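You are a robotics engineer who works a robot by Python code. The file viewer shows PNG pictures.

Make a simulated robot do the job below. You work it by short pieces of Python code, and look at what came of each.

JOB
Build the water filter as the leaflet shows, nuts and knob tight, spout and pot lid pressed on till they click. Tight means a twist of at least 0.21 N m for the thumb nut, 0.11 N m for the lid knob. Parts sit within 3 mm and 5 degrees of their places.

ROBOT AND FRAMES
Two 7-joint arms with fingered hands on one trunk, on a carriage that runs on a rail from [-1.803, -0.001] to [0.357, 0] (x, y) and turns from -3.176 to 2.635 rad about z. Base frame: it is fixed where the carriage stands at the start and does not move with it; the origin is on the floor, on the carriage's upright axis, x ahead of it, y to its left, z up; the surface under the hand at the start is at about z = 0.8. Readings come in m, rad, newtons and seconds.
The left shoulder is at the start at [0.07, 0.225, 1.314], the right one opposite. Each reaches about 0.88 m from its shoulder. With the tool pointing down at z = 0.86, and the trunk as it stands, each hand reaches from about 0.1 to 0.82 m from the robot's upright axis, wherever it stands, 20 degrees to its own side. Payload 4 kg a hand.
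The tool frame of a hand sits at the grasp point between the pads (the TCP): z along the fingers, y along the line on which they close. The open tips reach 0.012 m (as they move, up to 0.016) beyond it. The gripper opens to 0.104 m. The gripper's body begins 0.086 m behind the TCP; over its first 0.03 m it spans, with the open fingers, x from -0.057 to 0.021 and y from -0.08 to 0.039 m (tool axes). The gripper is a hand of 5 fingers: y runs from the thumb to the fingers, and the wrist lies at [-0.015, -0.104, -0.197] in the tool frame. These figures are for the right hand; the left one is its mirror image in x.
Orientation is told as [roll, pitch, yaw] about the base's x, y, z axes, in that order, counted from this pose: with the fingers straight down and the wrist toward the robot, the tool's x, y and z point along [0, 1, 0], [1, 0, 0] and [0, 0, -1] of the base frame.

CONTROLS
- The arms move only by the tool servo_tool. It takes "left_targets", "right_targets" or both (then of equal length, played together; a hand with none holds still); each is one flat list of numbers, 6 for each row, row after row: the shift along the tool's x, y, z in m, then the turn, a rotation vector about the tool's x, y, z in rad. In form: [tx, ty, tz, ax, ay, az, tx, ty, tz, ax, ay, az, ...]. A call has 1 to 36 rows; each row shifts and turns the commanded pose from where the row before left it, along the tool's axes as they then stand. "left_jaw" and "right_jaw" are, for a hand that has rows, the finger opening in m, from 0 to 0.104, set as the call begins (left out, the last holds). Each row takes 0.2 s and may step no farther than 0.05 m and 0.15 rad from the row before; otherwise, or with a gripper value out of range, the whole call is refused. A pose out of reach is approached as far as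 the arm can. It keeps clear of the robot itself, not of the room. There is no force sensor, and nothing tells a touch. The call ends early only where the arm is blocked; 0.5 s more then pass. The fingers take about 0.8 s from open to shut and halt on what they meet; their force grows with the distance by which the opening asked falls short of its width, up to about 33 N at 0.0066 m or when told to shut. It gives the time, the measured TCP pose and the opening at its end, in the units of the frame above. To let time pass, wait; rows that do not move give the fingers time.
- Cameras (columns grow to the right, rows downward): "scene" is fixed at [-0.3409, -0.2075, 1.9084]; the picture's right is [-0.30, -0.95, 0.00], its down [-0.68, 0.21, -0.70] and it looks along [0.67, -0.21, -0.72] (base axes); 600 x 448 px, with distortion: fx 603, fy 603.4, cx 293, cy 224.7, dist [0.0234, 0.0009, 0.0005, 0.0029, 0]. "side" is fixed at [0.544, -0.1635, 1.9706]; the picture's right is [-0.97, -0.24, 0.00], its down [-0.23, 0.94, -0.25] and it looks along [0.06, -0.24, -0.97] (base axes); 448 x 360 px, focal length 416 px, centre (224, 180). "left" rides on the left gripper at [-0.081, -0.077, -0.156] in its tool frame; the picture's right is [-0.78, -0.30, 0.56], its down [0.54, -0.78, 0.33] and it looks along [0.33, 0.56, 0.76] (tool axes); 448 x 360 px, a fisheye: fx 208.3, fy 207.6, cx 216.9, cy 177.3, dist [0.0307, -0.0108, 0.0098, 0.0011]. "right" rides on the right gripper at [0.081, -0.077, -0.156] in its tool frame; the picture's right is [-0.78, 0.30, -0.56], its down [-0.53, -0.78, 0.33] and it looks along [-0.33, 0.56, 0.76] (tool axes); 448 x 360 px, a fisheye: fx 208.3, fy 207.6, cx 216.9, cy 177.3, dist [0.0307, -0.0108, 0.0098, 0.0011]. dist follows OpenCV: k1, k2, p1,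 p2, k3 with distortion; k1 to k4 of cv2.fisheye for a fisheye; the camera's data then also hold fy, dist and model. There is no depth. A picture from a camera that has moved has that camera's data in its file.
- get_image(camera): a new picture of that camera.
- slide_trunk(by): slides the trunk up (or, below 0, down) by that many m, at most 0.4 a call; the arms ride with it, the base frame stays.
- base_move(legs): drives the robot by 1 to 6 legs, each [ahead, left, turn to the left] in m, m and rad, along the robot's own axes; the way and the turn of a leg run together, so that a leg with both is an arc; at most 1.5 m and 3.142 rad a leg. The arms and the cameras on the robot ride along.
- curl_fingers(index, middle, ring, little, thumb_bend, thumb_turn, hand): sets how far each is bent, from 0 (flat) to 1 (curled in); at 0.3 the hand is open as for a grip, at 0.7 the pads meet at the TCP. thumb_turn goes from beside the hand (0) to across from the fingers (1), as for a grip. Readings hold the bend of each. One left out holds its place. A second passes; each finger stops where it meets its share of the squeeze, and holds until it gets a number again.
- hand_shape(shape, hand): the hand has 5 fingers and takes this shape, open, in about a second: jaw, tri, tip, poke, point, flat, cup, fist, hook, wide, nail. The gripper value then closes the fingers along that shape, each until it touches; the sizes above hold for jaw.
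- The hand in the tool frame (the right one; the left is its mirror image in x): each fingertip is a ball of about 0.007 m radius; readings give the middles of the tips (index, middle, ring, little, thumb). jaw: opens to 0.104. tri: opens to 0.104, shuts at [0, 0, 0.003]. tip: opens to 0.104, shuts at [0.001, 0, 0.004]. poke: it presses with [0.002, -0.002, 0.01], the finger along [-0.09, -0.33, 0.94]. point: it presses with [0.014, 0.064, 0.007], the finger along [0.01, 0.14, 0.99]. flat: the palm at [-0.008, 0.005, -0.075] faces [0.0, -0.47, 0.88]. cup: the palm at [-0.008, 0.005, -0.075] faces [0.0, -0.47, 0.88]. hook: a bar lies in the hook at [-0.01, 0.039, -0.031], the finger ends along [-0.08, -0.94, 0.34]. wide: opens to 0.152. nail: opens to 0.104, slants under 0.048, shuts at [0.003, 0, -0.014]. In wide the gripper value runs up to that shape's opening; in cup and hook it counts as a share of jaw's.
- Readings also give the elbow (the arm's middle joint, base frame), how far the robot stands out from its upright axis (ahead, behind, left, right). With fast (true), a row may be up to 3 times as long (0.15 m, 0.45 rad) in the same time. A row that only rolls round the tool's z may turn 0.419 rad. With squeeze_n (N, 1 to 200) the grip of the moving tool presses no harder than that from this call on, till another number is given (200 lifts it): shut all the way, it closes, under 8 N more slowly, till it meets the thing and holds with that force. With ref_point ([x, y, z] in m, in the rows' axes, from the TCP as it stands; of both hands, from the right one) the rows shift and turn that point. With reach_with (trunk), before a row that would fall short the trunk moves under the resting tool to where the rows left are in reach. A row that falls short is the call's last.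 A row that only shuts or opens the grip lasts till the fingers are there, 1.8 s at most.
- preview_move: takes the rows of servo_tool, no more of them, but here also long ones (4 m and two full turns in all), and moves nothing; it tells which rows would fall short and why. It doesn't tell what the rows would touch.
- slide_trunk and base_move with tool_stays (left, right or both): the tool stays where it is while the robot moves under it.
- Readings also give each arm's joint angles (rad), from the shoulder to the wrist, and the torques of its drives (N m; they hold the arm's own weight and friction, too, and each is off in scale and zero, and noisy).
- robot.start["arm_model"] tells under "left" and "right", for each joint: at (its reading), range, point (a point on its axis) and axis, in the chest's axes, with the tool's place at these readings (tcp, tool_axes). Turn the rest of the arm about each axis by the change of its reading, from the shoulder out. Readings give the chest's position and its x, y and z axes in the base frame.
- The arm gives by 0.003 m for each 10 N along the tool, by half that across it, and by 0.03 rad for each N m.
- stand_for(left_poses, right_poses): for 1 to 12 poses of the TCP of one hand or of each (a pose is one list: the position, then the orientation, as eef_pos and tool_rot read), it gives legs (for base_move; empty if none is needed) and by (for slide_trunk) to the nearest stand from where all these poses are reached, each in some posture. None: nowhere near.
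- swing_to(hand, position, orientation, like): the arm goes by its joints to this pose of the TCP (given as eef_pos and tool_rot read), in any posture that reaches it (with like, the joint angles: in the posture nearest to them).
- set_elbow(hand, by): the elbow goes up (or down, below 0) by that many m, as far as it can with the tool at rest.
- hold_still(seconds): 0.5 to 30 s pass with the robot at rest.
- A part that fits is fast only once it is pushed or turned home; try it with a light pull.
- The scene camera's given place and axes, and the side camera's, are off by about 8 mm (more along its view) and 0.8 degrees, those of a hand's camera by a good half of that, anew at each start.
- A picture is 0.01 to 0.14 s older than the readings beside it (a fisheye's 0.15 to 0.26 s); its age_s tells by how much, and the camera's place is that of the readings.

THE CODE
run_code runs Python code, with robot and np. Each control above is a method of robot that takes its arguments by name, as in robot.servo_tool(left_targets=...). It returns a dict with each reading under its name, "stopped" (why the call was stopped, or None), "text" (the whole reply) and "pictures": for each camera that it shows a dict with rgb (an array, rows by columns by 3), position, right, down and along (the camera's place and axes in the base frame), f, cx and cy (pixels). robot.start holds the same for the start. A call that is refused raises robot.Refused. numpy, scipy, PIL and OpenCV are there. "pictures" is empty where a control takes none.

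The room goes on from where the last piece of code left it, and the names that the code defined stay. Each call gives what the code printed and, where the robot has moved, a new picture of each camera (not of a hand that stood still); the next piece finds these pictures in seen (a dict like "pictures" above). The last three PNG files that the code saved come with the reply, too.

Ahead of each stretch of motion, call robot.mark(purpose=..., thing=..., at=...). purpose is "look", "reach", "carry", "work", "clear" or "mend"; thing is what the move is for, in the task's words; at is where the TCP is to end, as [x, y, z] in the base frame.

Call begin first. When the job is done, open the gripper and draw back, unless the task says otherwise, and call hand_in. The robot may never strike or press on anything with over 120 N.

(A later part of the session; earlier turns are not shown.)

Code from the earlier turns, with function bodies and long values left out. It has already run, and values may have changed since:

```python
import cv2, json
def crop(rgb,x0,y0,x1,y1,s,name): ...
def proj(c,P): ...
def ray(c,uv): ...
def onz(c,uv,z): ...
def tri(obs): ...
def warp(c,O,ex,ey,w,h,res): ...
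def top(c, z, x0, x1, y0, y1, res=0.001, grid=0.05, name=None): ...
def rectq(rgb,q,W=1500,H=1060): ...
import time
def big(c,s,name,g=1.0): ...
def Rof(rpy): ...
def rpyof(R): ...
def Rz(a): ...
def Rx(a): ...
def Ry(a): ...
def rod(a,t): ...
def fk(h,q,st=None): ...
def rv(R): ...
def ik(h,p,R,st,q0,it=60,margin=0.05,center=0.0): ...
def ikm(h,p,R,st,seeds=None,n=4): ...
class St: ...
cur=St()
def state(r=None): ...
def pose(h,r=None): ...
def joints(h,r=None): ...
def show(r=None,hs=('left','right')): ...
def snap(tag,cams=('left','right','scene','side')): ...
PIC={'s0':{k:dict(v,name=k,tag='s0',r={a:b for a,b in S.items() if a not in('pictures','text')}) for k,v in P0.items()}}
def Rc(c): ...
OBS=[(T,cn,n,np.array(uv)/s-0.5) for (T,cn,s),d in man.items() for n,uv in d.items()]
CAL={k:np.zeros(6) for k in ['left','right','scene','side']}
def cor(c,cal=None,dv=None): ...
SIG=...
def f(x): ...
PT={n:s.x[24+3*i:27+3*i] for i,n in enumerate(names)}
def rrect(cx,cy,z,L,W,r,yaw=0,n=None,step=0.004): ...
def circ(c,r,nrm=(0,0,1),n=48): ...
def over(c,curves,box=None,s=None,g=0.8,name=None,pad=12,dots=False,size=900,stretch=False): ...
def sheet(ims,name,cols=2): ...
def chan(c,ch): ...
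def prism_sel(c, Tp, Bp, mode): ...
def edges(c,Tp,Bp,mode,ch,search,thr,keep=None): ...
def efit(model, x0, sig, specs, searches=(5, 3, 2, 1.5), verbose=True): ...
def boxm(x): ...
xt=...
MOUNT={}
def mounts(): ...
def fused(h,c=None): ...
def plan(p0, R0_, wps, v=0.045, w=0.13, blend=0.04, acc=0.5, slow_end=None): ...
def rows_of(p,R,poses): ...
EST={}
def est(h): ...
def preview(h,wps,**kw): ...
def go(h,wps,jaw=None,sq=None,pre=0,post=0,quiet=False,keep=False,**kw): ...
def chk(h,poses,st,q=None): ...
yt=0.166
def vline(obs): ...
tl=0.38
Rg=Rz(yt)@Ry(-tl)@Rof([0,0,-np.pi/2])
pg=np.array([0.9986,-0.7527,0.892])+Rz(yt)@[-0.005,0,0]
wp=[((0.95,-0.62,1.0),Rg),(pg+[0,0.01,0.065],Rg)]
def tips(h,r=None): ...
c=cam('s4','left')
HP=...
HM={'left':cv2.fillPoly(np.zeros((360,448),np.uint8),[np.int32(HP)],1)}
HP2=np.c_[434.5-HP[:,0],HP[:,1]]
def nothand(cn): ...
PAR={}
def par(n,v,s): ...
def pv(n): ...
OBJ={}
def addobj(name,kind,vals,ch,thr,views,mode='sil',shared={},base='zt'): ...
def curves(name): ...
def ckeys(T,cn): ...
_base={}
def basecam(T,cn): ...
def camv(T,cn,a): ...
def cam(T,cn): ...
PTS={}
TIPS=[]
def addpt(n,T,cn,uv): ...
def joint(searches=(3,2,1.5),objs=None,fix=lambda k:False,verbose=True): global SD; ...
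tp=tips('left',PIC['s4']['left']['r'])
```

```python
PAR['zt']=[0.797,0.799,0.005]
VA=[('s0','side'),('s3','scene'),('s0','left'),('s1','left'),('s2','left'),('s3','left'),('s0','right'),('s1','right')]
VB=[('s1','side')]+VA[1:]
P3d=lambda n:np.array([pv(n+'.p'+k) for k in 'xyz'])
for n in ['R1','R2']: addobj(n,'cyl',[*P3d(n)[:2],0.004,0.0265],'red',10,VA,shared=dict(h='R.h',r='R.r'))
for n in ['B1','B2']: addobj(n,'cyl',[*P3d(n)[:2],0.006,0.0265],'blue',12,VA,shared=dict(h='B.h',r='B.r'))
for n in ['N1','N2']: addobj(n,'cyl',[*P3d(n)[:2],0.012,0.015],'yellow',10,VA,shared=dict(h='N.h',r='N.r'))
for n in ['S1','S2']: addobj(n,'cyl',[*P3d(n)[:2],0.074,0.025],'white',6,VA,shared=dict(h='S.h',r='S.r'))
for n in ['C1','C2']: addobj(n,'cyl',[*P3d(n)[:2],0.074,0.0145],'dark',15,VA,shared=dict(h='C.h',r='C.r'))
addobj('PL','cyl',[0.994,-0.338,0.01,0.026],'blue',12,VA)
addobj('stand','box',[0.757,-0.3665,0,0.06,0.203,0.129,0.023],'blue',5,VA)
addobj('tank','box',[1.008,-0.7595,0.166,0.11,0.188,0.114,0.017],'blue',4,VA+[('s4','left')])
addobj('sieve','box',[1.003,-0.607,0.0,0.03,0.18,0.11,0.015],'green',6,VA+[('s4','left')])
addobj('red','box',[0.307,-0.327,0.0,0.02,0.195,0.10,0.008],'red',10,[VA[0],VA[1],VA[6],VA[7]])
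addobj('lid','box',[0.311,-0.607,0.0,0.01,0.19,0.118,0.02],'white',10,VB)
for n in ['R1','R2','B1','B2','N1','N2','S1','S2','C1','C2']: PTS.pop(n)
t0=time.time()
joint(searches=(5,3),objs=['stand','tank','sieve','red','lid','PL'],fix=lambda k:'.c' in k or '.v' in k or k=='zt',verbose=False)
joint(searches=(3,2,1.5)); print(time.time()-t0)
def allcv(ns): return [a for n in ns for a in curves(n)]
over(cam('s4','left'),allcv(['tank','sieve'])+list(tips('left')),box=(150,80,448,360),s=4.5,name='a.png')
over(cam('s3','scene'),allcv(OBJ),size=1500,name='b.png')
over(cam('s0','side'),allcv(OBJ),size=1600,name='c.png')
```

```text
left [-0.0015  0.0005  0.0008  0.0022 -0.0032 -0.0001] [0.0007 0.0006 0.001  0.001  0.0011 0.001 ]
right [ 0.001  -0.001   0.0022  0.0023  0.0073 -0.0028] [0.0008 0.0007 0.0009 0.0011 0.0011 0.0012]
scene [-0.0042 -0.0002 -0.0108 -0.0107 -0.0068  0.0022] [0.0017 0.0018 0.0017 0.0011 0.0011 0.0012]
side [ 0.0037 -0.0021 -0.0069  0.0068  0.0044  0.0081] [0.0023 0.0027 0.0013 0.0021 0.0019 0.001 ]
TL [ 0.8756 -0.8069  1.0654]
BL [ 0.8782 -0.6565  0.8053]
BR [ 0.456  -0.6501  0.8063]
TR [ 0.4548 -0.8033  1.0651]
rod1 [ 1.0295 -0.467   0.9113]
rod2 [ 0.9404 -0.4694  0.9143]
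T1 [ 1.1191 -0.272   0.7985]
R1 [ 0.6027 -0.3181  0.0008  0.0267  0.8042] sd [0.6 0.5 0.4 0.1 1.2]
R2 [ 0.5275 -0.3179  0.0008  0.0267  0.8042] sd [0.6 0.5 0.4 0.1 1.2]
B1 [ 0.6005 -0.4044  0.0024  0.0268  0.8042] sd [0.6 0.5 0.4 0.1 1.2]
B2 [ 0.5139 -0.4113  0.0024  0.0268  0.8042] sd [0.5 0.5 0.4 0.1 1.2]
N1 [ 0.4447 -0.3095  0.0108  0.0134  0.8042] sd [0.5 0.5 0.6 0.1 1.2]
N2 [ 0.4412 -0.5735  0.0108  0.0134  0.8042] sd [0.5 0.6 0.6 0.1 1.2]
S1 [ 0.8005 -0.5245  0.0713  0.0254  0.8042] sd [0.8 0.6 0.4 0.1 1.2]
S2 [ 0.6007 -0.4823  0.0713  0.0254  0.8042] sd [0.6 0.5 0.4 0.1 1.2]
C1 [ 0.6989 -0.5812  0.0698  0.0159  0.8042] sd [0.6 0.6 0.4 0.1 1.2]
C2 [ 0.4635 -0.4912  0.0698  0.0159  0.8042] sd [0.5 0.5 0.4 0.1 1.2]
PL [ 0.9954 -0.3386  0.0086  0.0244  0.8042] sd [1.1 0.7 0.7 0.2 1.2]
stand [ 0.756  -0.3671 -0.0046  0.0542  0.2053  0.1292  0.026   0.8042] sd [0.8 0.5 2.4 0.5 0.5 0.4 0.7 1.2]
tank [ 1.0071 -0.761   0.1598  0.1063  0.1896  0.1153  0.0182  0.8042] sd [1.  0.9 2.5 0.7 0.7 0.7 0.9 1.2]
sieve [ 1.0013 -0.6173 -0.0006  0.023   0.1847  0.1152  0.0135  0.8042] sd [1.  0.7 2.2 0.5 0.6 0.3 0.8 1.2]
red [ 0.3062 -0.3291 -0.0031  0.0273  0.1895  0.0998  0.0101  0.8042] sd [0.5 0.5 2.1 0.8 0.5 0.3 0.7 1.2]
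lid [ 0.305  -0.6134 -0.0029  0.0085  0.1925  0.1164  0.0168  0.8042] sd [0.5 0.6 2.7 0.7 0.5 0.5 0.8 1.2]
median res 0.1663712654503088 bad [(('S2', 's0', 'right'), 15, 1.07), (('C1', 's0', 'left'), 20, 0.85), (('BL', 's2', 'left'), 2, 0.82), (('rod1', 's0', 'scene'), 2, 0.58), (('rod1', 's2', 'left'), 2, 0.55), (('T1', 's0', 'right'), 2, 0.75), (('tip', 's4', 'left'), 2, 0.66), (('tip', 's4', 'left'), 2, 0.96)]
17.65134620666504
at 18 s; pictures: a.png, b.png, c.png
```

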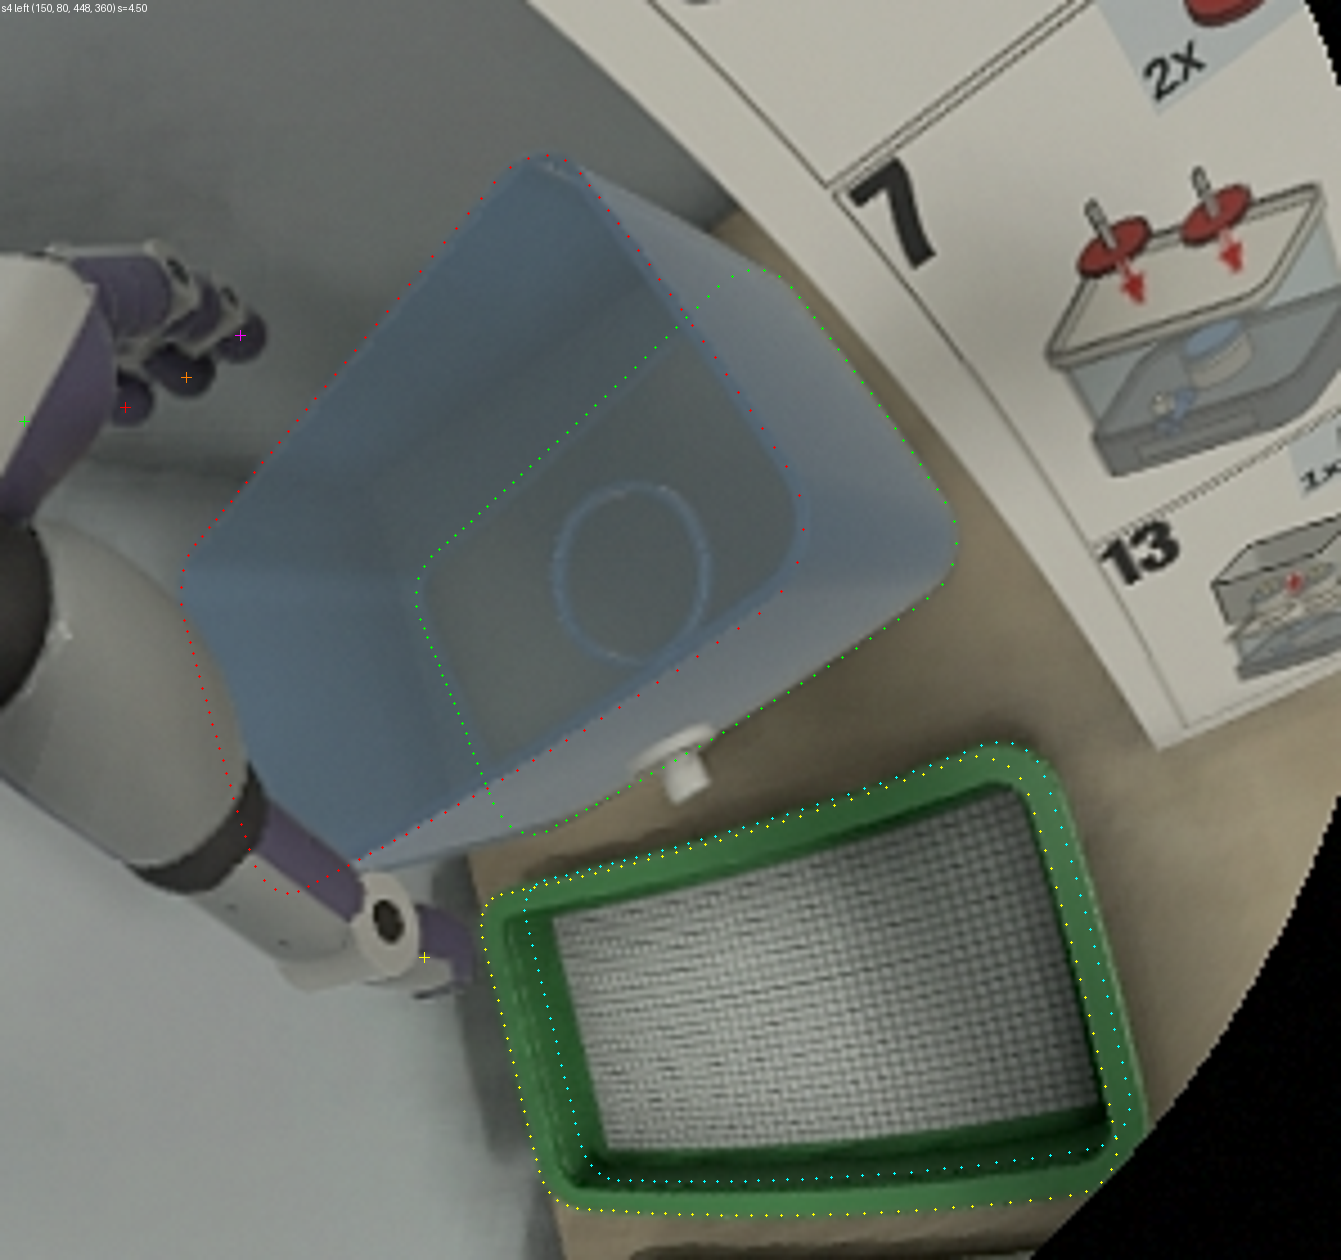

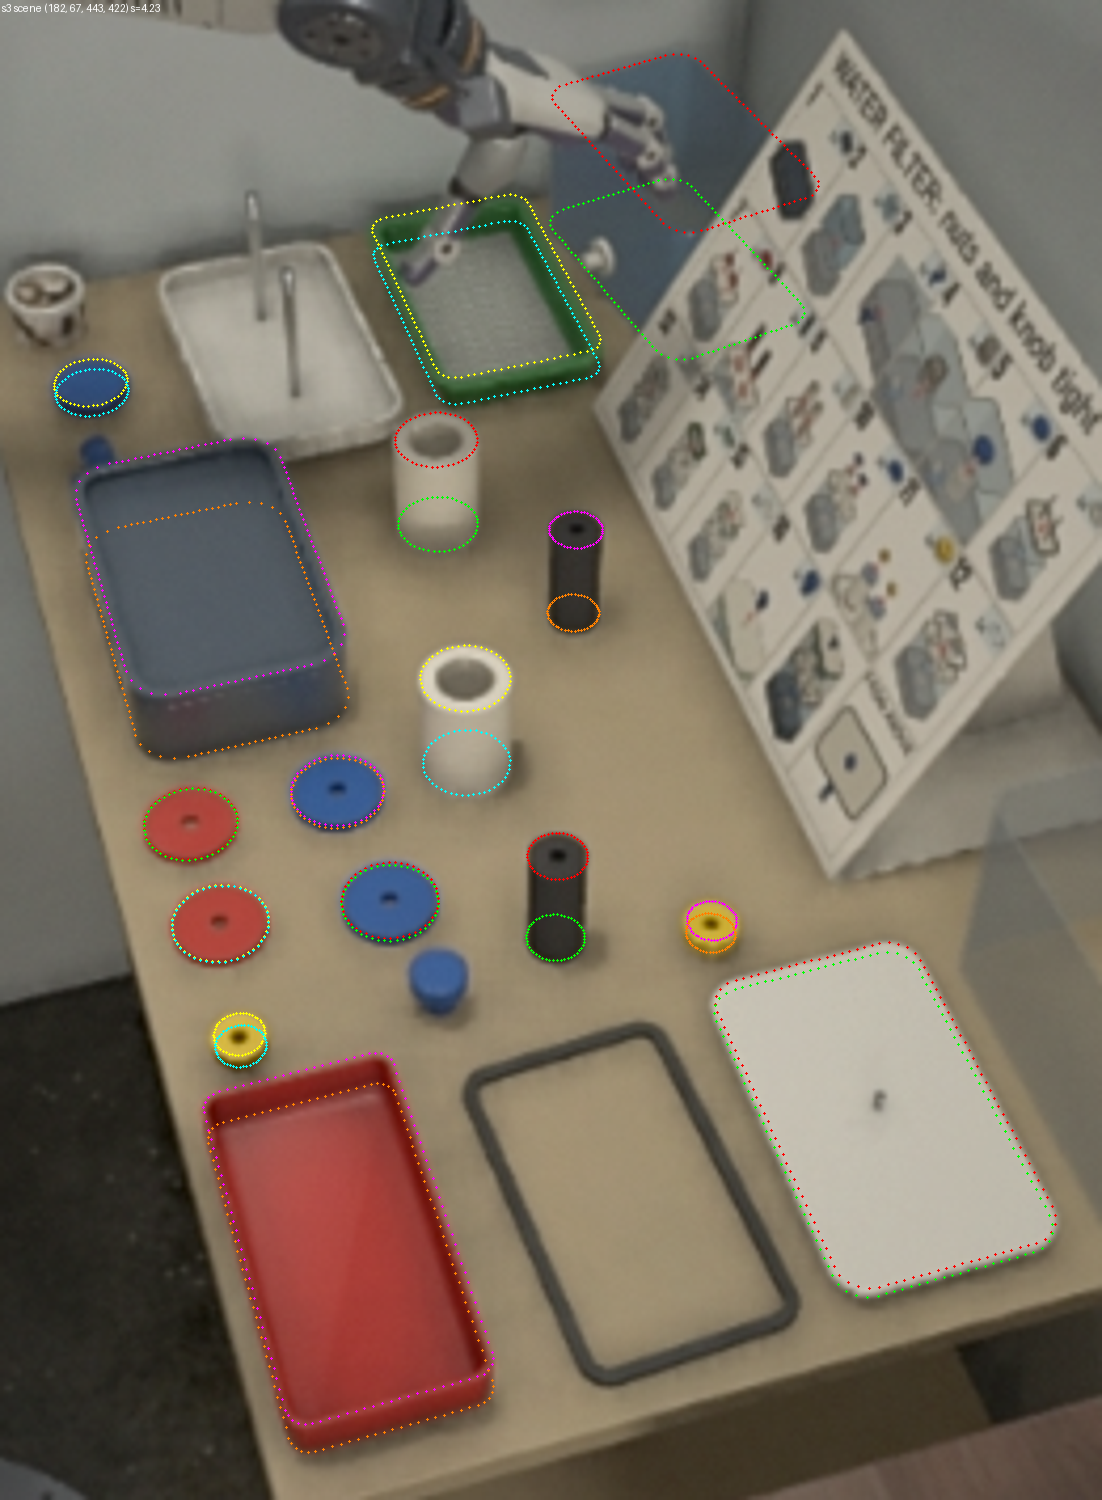

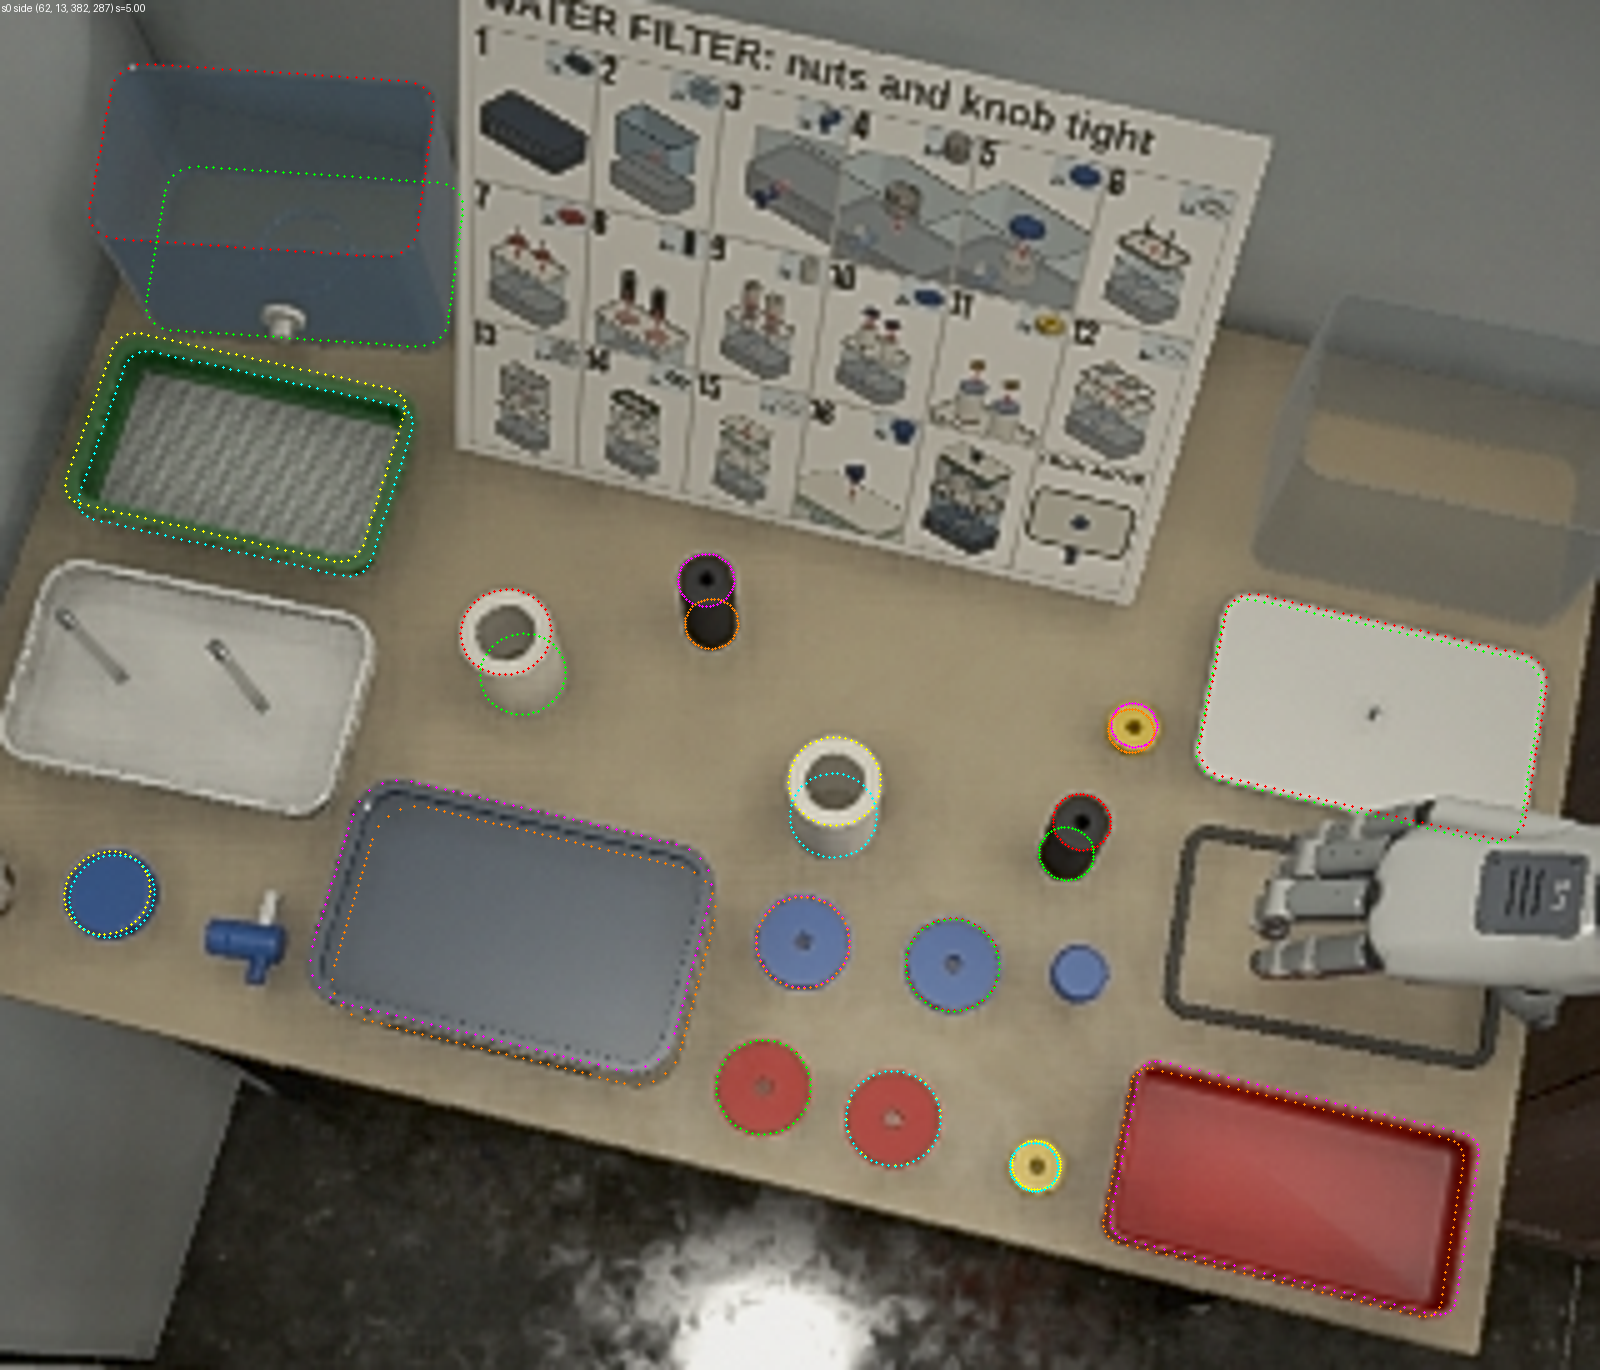

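```python
yt=0.16
Rg=Rz(yt)@Ry(-tl)@Rof([0,0,-np.pi/2]); pg=np.array([1.007,-0.761,0.888])+Rz(yt)@[-0.006,0.001,0]
robot.mark(purpose='reach',thing='lower tank',at=list(pg))
go('left',[(pg+[0,0,0.042],Rg),(pg,Rg)],v=0.025,blend=0.008)
def grip(h,w,sq=None,n=1):
    a={h+'_targets':[0.]*(6*n),h+'_jaw':float(w)}
    if sq is not None: a['squeeze_n']=sq
    cur.r=robot.servo_tool(**a); r=cur.r
    print(h,'grip w',r[h+'_gripper_width'],'tips',r[h+'_fingertips'],'bend',r[h+'_bend'],'pos',r[h+'_eef_pos'],r['stopped'])
if not cur.r['stopped'] and np.linalg.norm(EST['left'][0]-pg)<0.003:
    grip('left',0.10,sq=22)
P5=snap('s5')
over(cam('s5','left'),allcv(['tank'])+list(tips('left')),box=(0,0,448,360),s=3.2,name='a.png')
```

```text
left 4 rows; at [ 1.0003 -0.7624  0.908 ] err mm [-0.6 -1.5 20. ] rot err [-0.002 -0.005 -0.002] w 0.1276 q [1.3, 0.887, -0.522, 0.138, 0.656, -0.768, -0.494] elb [0.7456, -0.4046, 1.1308]
at 19 s; pictures: scene, left, side, a.png
```

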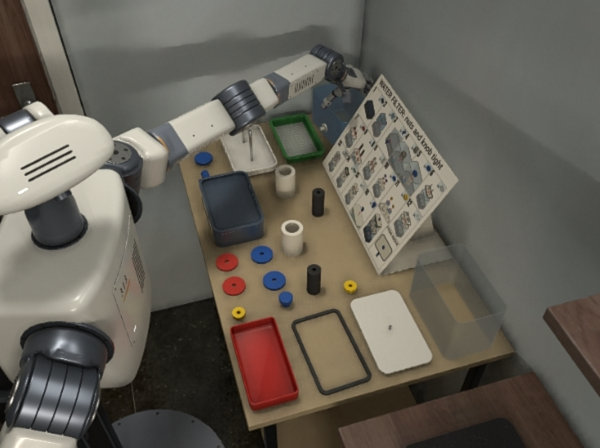

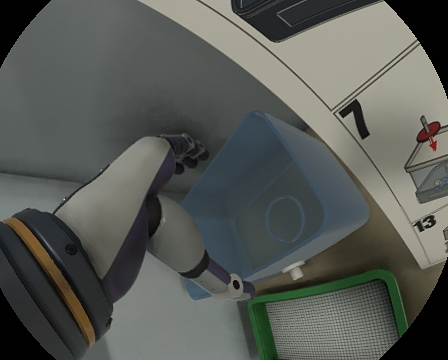

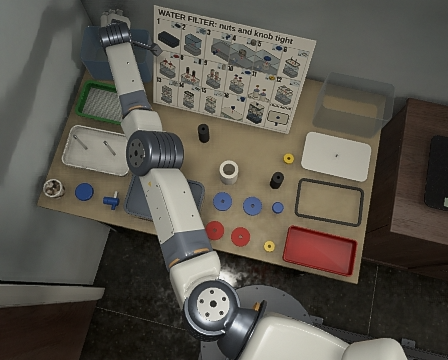

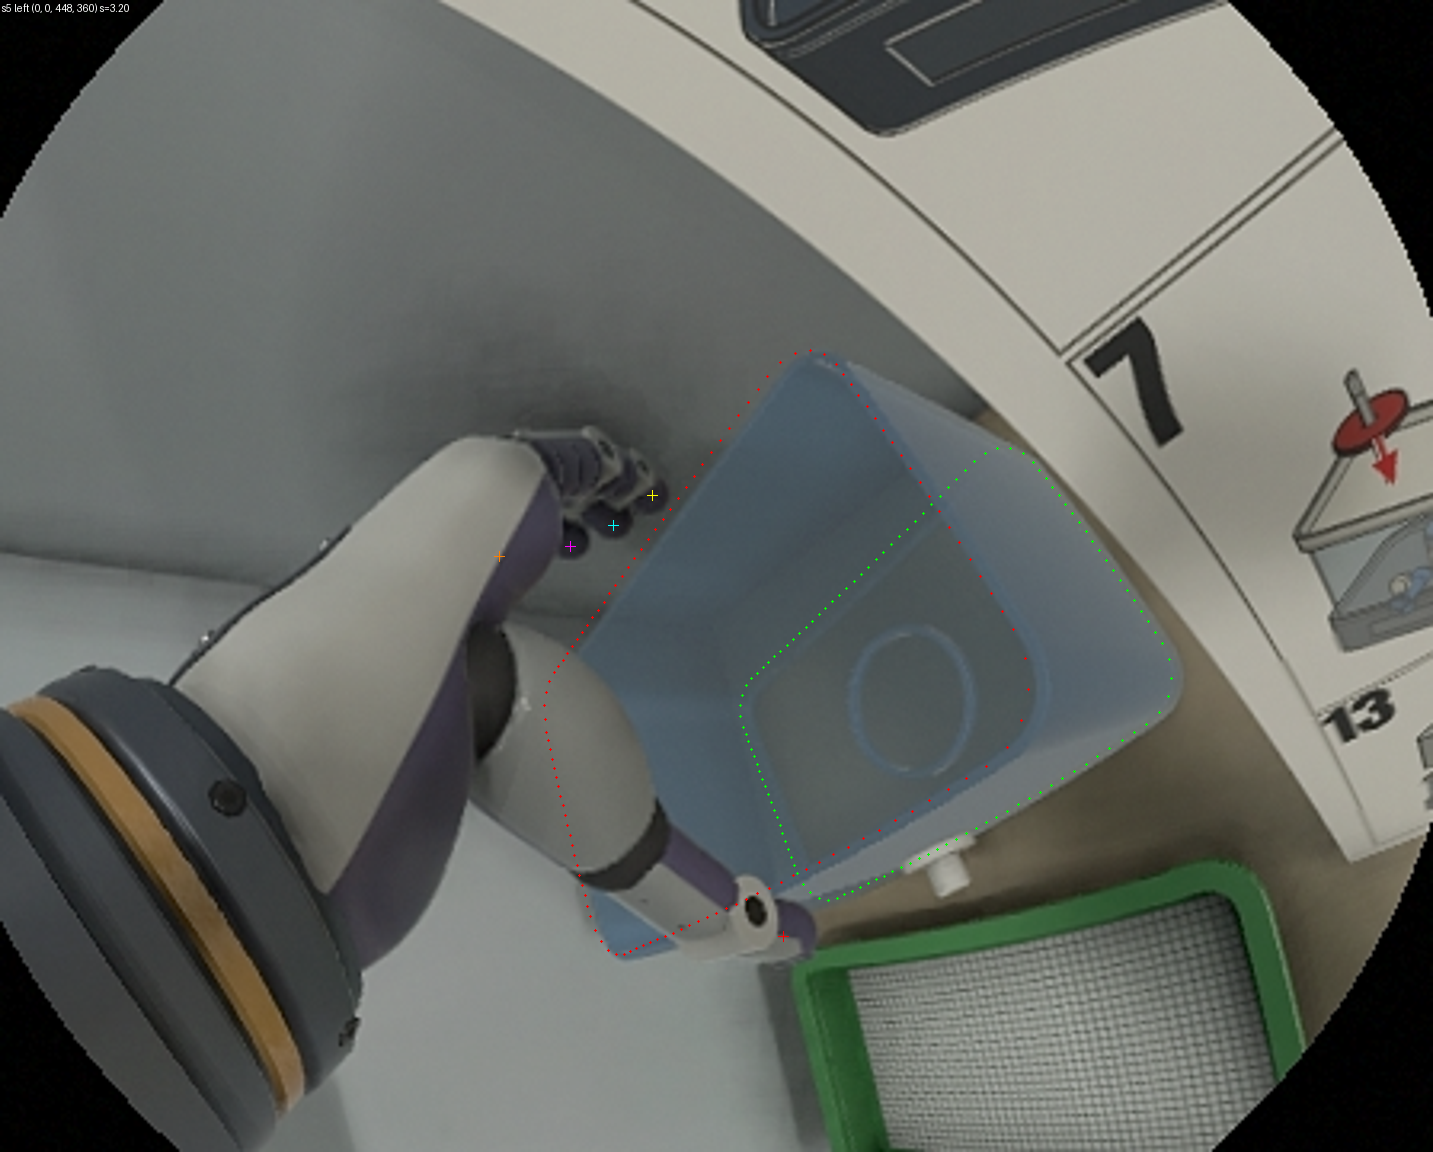

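```python
print(cur.r['text'][:600]); show(hs=['left'])
for n in ['tank','sieve']: OBJ[n]['views'].append(('s5','left'))
# each part gets its own foot height (soft shadows and chamfers bias the lower edge)
for n in ['stand','tank','sieve','red','lid','S1','S2','PL','N1','N2']:
    k=n.rstrip('12')+'.z0'; par(k,0.802,0.004); OBJ[n]['keys'][-1]=k
PAR['R.h'][1:]=[0.004,0.001]; PAR['B.h'][1:]=[0.005,0.001]
joint(searches=(5,3,2,1.5))
over(cam('s5','left'),allcv(['tank','sieve'])+list(tips('left')),box=(150,80,448,360),s=4.5,name='a.png')
over(cam('s4','left'),allcv(['tank','sieve']),box=(150,80,448,360),s=4.5,name='b.png')
```

```text
time_s: 19.2
left_eef_pos: [1.0005, -0.7629, 0.9078]
left_tool_rot: [0.383, -0.004, -1.413]
left_gripper_width: 0.1276
left_shape: wide
left_bend: [0.24, 0.23, 0.22, 0.15, 0.0, 1.0]
left_fingertips: [[-0.0069, 0.0704, -0.0039], [0.0114, 0.0714, -0.0028], [0.0283, 0.0717, -0.0073], [0.0433, 0.0682, -0.0282], [0.0001, -0.0714, -0.0052]]
left_joint angles: [1.3, 0.887, -0.522, 0.138, 0.656, -0.768, -0.494]
left_joint torques: [16.17, 4.65, 0.66, 3.59, 0.04, 1.22, 0.38]
left_elbow: [0.7456, -0.4046, 1.1308]
left hand out of reach, approached as far as the arm can: row 3 (row 3: the arm is stretche
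t 19.2 stopped None base [0.3545, -0.0012, -1.833] chest z 1.174
  left [1.0005, -0.7629, 0.9078] [0.383, -0.004, -1.413] w 0.1276 wide q [1.3, 0.887, -0.522, 0.138, 0.656, -0.768, -0.494] elb [0.7456, -0.4046, 1.1308] tq [16.17, 4.65, 0.66, 3.59, 0.04, 1.22, 0.38]
left [-0.0027  0.0005  0.0033  0.0004 -0.001  -0.0011] [0.0006 0.0006 0.0008 0.0009 0.001  0.001 ]
right [ 0.0001 -0.0011  0.003   0.0012  0.0077 -0.0043] [0.0007 0.0007 0.0008 0.0012 0.0011 0.0012]
scene [-0.0071 -0.     -0.0108 -0.0113 -0.005  -0.0005] [0.0016 0.0018 0.0016 0.0011 0.0011 0.0011]
side [-0.0018 -0.0022 -0.0073  0.0064  0.0081  0.0072] [0.0023 0.0026 0.0012 0.0021 0.0018 0.001 ]
TL [ 0.8781 -0.8075  1.063 ]
BL [ 0.8789 -0.6562  0.8035]
BR [ 0.4568 -0.6511  0.8037]
TR [ 0.456  -0.804   1.0637]
rod1 [ 1.0321 -0.4667  0.9081]
rod2 [ 0.943  -0.4692  0.9111]
T1 [ 1.121  -0.2715  0.7945]
R1 [ 0.6037 -0.3178  0.0029  0.0264  0.7997] sd [0.6 0.5 0.4 0.1 1. ]
R2 [ 0.5282 -0.3176  0.0029  0.0264  0.7997] sd [0.6 0.5 0.4 0.1 1. ]
B1 [ 0.6015 -0.4043  0.0045  0.0266  0.7997] sd [0.6 0.5 0.4 0.1 1. ]
B2 [ 0.5146 -0.4115  0.0045  0.0266  0.7997] sd [0.5 0.5 0.4 0.1 1. ]
N1 [ 0.4449 -0.3094  0.0045  0.0143  0.8064] sd [0.5 0.5 1.  0.2 1.1]
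N2 [ 0.4416 -0.5738  0.0045  0.0143  0.8064] sd [0.5 0.6 1.  0.2 1.1]
S1 [ 0.8022 -0.5247  0.069   0.0255  0.8035] sd [0.7 0.6 0.5 0.1 1. ]
S2 [ 0.602  -0.4826  0.069   0.0255  0.8035] sd [0.5 0.5 0.5 0.1 1. ]
C1 [ 0.7006 -0.5818  0.0715  0.0159  0.7997] sd [0.6 0.5 0.5 0.1 1. ]
C2 [ 0.4641 -0.4917  0.0715  0.0159  0.7997] sd [0.5 0.5 0.5 0.1 1. ]
PL [ 0.9959 -0.3383  0.0045  0.0252  0.805 ] sd [1.  0.7 1.  0.3 1.1]
stand [ 0.7577 -0.3669 -0.0045  0.0572  0.2058  0.1293  0.0257  0.7983] sd [0.7 0.5 2.3 0.6 0.5 0.4 0.7 1. ]
tank [ 1.0088 -0.7618  0.1666  0.1085  0.1899  0.1151  0.0166  0.7995] sd [0.8 0.7 2.  0.6 0.6 0.5 0.6 0.9]
sieve [ 0.9997 -0.616  -0.0001  0.0092  0.1929  0.1181  0.0186  0.8146] sd [0.8 0.7 1.8 0.6 0.6 0.3 0.5 0.9]
red [ 0.306  -0.329  -0.0029  0.0233  0.1908  0.1004  0.0105  0.805 ] sd [0.5 0.5 2.  1.4 0.6 0.3 0.7 1.4]
lid [ 0.3055 -0.6136 -0.0033  0.0023  0.1953  0.119   0.0189  0.8072] sd [0.4 0.6 2.5 1.  0.5 0.5 0.7 1.2]
median res 0.11251299400883548 bad [(('S2', 's0', 'right'), 14, 1.11), (('C1', 's0', 'left'), 20, 0.57), (('BL', 's2', 'left'), 2, 0.63), (('T1', 's0', 'right'), 2, 0.79), (('tip', 's4', 'left'), 2, 0.71), (('tip', 's4', 'left'), 2, 0.83)]
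at 19 s; pictures: a.png, b.png
```

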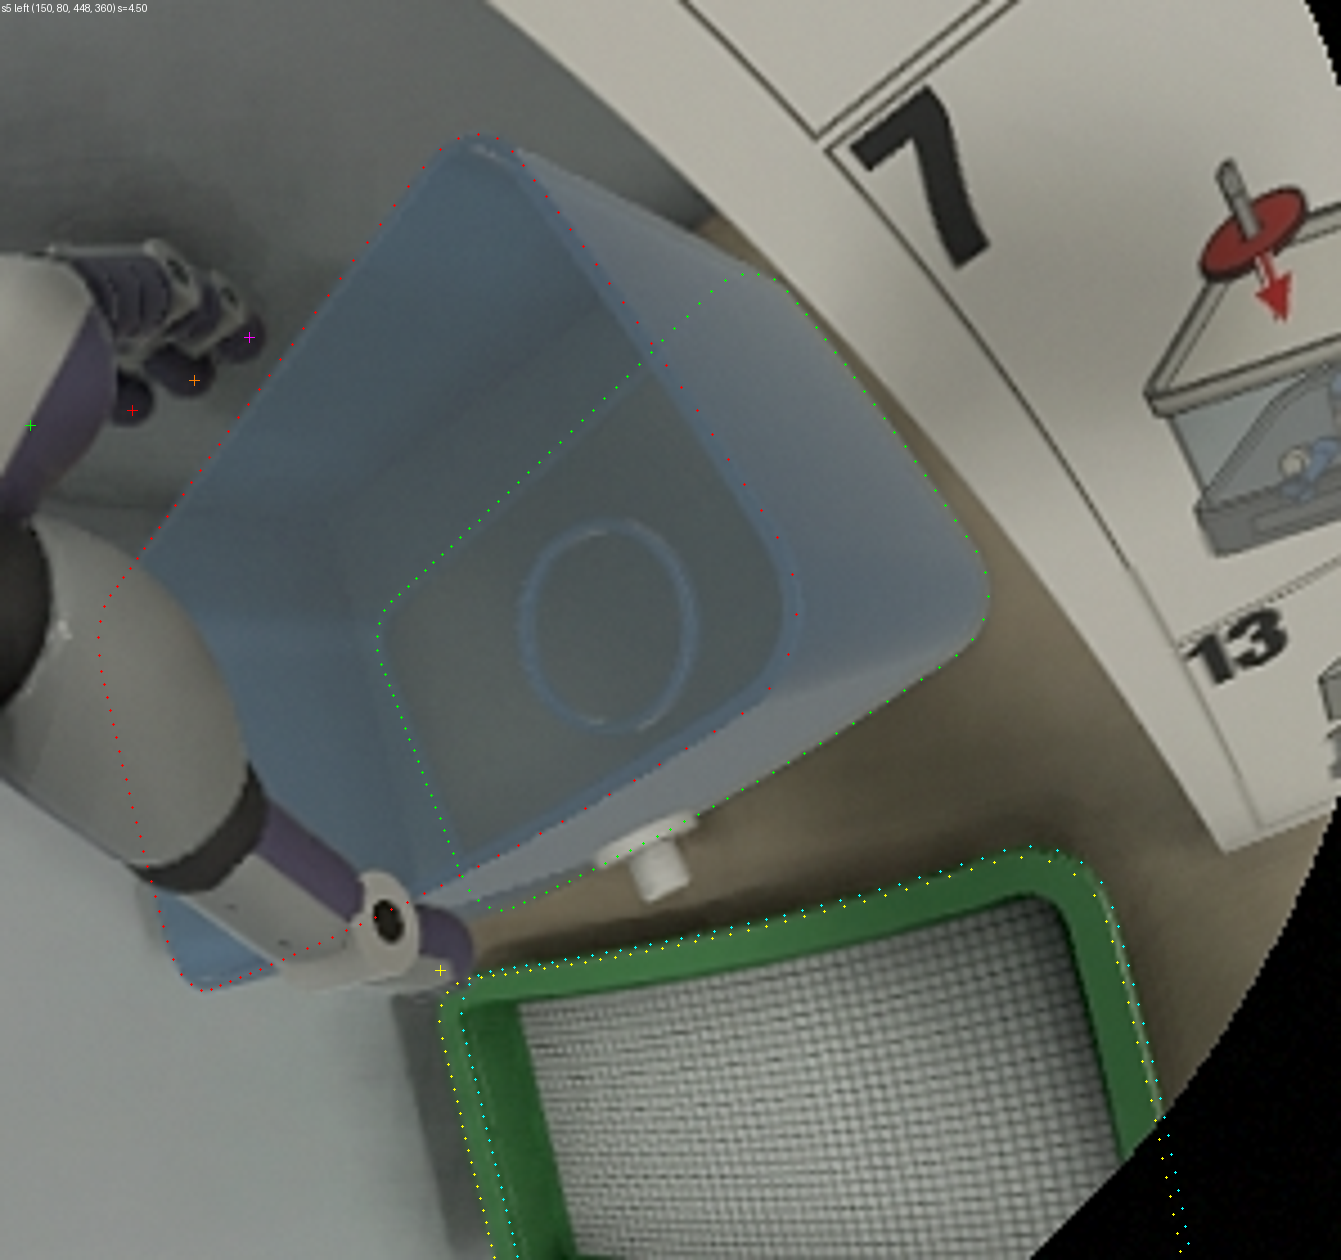

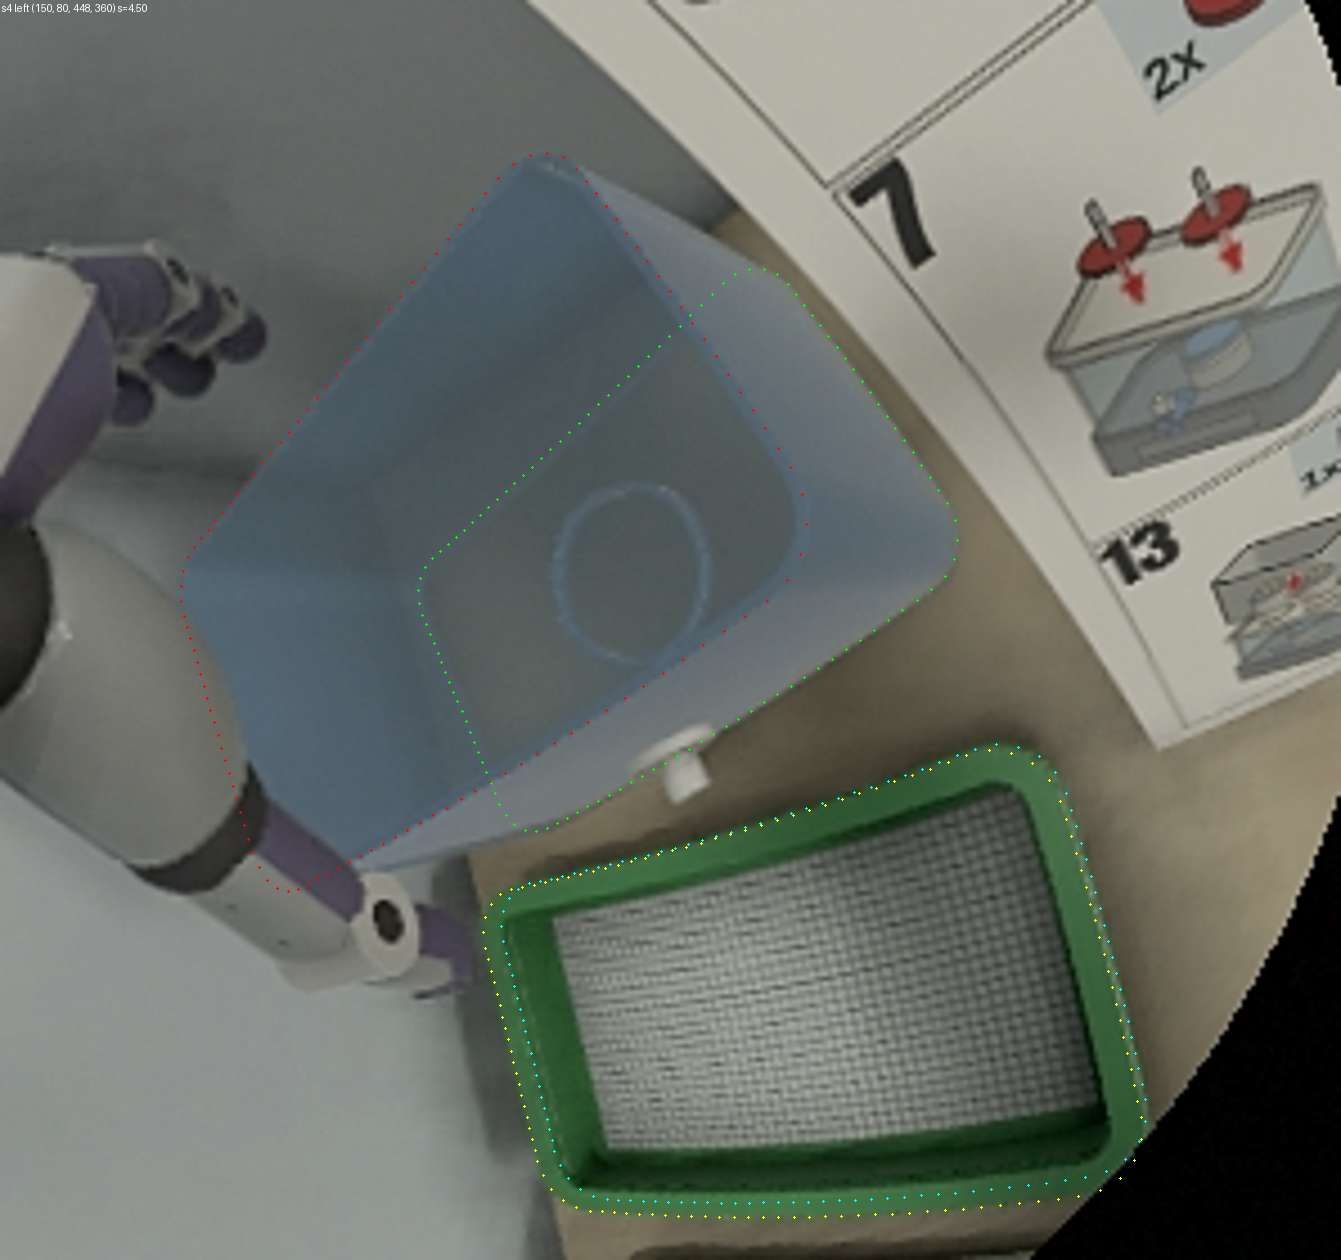

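```python
def reach_ok(h,wps,**kw):
    t=preview(h,wps,**kw); ok=t.startswith('every row is in reach')
    if not ok: print('PREVIEW',t[:500])
    return ok
_go=go
def go(h,wps,check=True,**kw):
    if check and not reach_ok(h,wps,**{k:v for k,v in kw.items() if k in('v','w','blend','acc','slow_end')}): raise RuntimeError('out of reach')
    r=_go(h,wps,**kw)
    for l in r['text'].split('\n'):
        if 'reach' in l or 'block' in l or 'short' in l: print('NOTE',l[:400])
    return r
yt=0.1666; tl=0.46
Rg=Rz(yt)@Ry(-tl)@Rof([0,0,-np.pi/2]); pg=np.array([1.0088,-0.7618,0.886])+Rz(yt)@[-0.008,0.0005,0]
print(reach_ok('left',[(pg,Rg),(pg+[0,0.01,0.06],Rg),(pg+[0,0.03,0.14],Rg)]))
go('left',[(pg,Rg)],v=0.02)
if np.linalg.norm(EST['left'][0]-pg)<0.003: grip('left',0.10,sq=22)
P6=snap('s6')
over(cam('s6','left'),allcv(['tank'])+list(tips('left')),box=(100,80,448,360),s=4,name='a.png')
```

```text
True
left 3 rows; at [ 1.0011 -0.7612  0.889 ] err mm [0.2 1.4 3. ] rot err [ 0.006 -0.002 -0.004] w 0.1275 q [1.222, 0.888, -0.62, 0.209, 0.658, -0.74, -0.387] elb [0.7462, -0.4024, 1.1128]
at 20 s; pictures: scene, left, side, a.png
```

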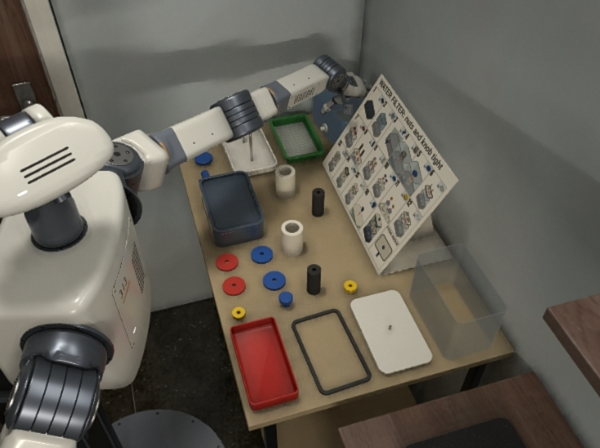

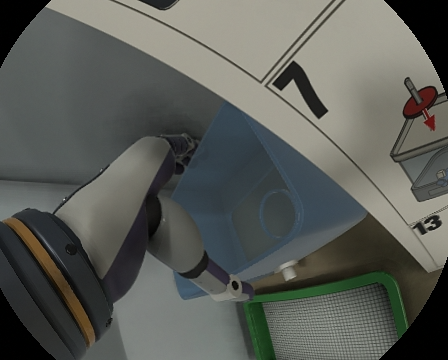

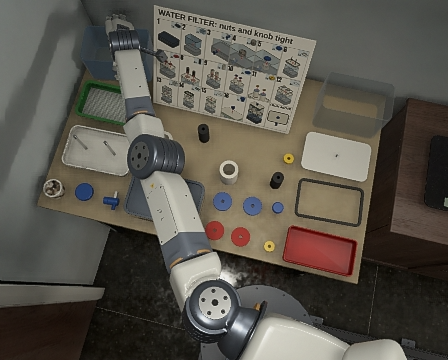

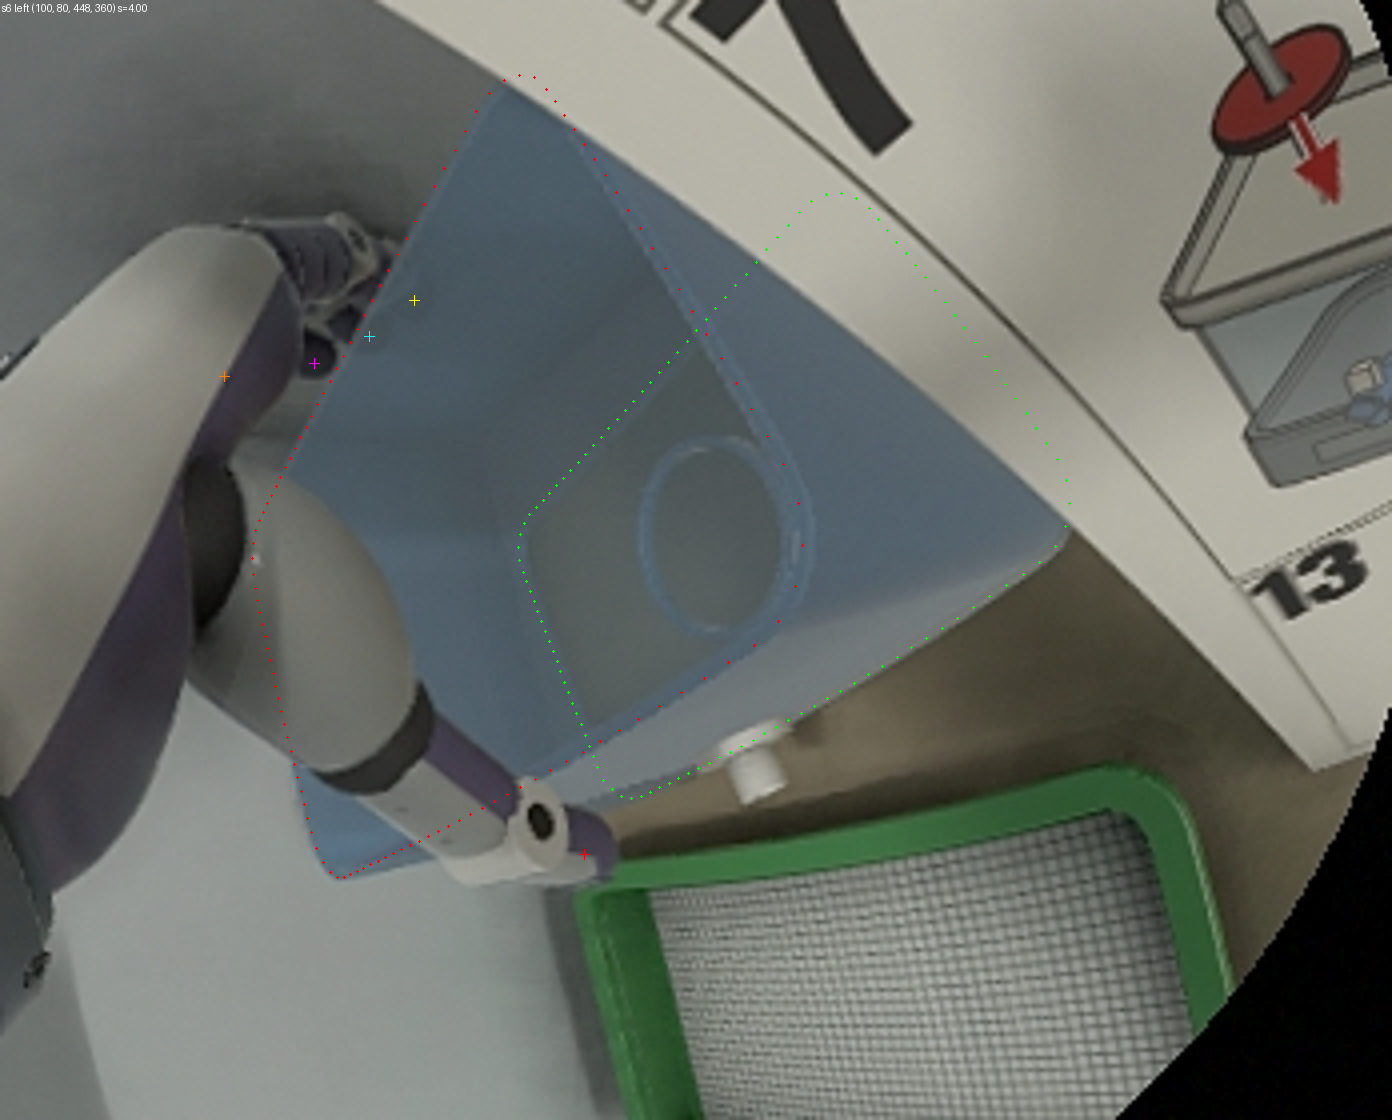

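```python
grip('left',0.10,sq=22)
robot.mark(purpose='carry',thing='lower tank',at=[0.748,-0.367,0.938])
p,R=est('left')
go('left',[(p+[0,0.002,0.05],R),(p+[-0.005,0.05,0.11],R),(np.array([0.97,-0.62,1.04]),Rz(-0.06)@R),(np.array([0.87,-0.55,1.04]),Rz(-0.12)@R)],v=0.035)
print(cur.r['left_fingertips'])
P7=snap('s7')
big(P7['left'],3.2,'a.png',0.8)
```

```text
left grip w 0.1229 tips [[-0.0065, 0.0695, -0.0042], [0.0115, 0.0658, -0.0003], [0.028, 0.0639, -0.0029], [0.0432, 0.0599, -0.0207], [0.0035, -0.0677, -0.0036]] bend [0.25, 0.27, 0.27, 0.26, 0.0, 1.0] pos [1.0009, -0.7603, 0.8893] None
left 12 rows; at [ 0.868  -0.5497  1.0354] err mm [-2.   0.3 -4.6] rot err [-0.009  0.004  0.006] w 0.0955 q [0.632, 1.991, -0.792, 1.962, 1.094, -0.958, 0.56] elb [0.8785, -0.1461, 1.2851]
[[-0.0064, 0.0567, 0.0027], [0.0117, 0.0573, 0.0028], [0.0278, 0.058, 0.0001], [0.0419, 0.0533, -0.017], [-0.0005, -0.0577, 0.0017]]
at 24 s; pictures: scene, left, side, a.png
```

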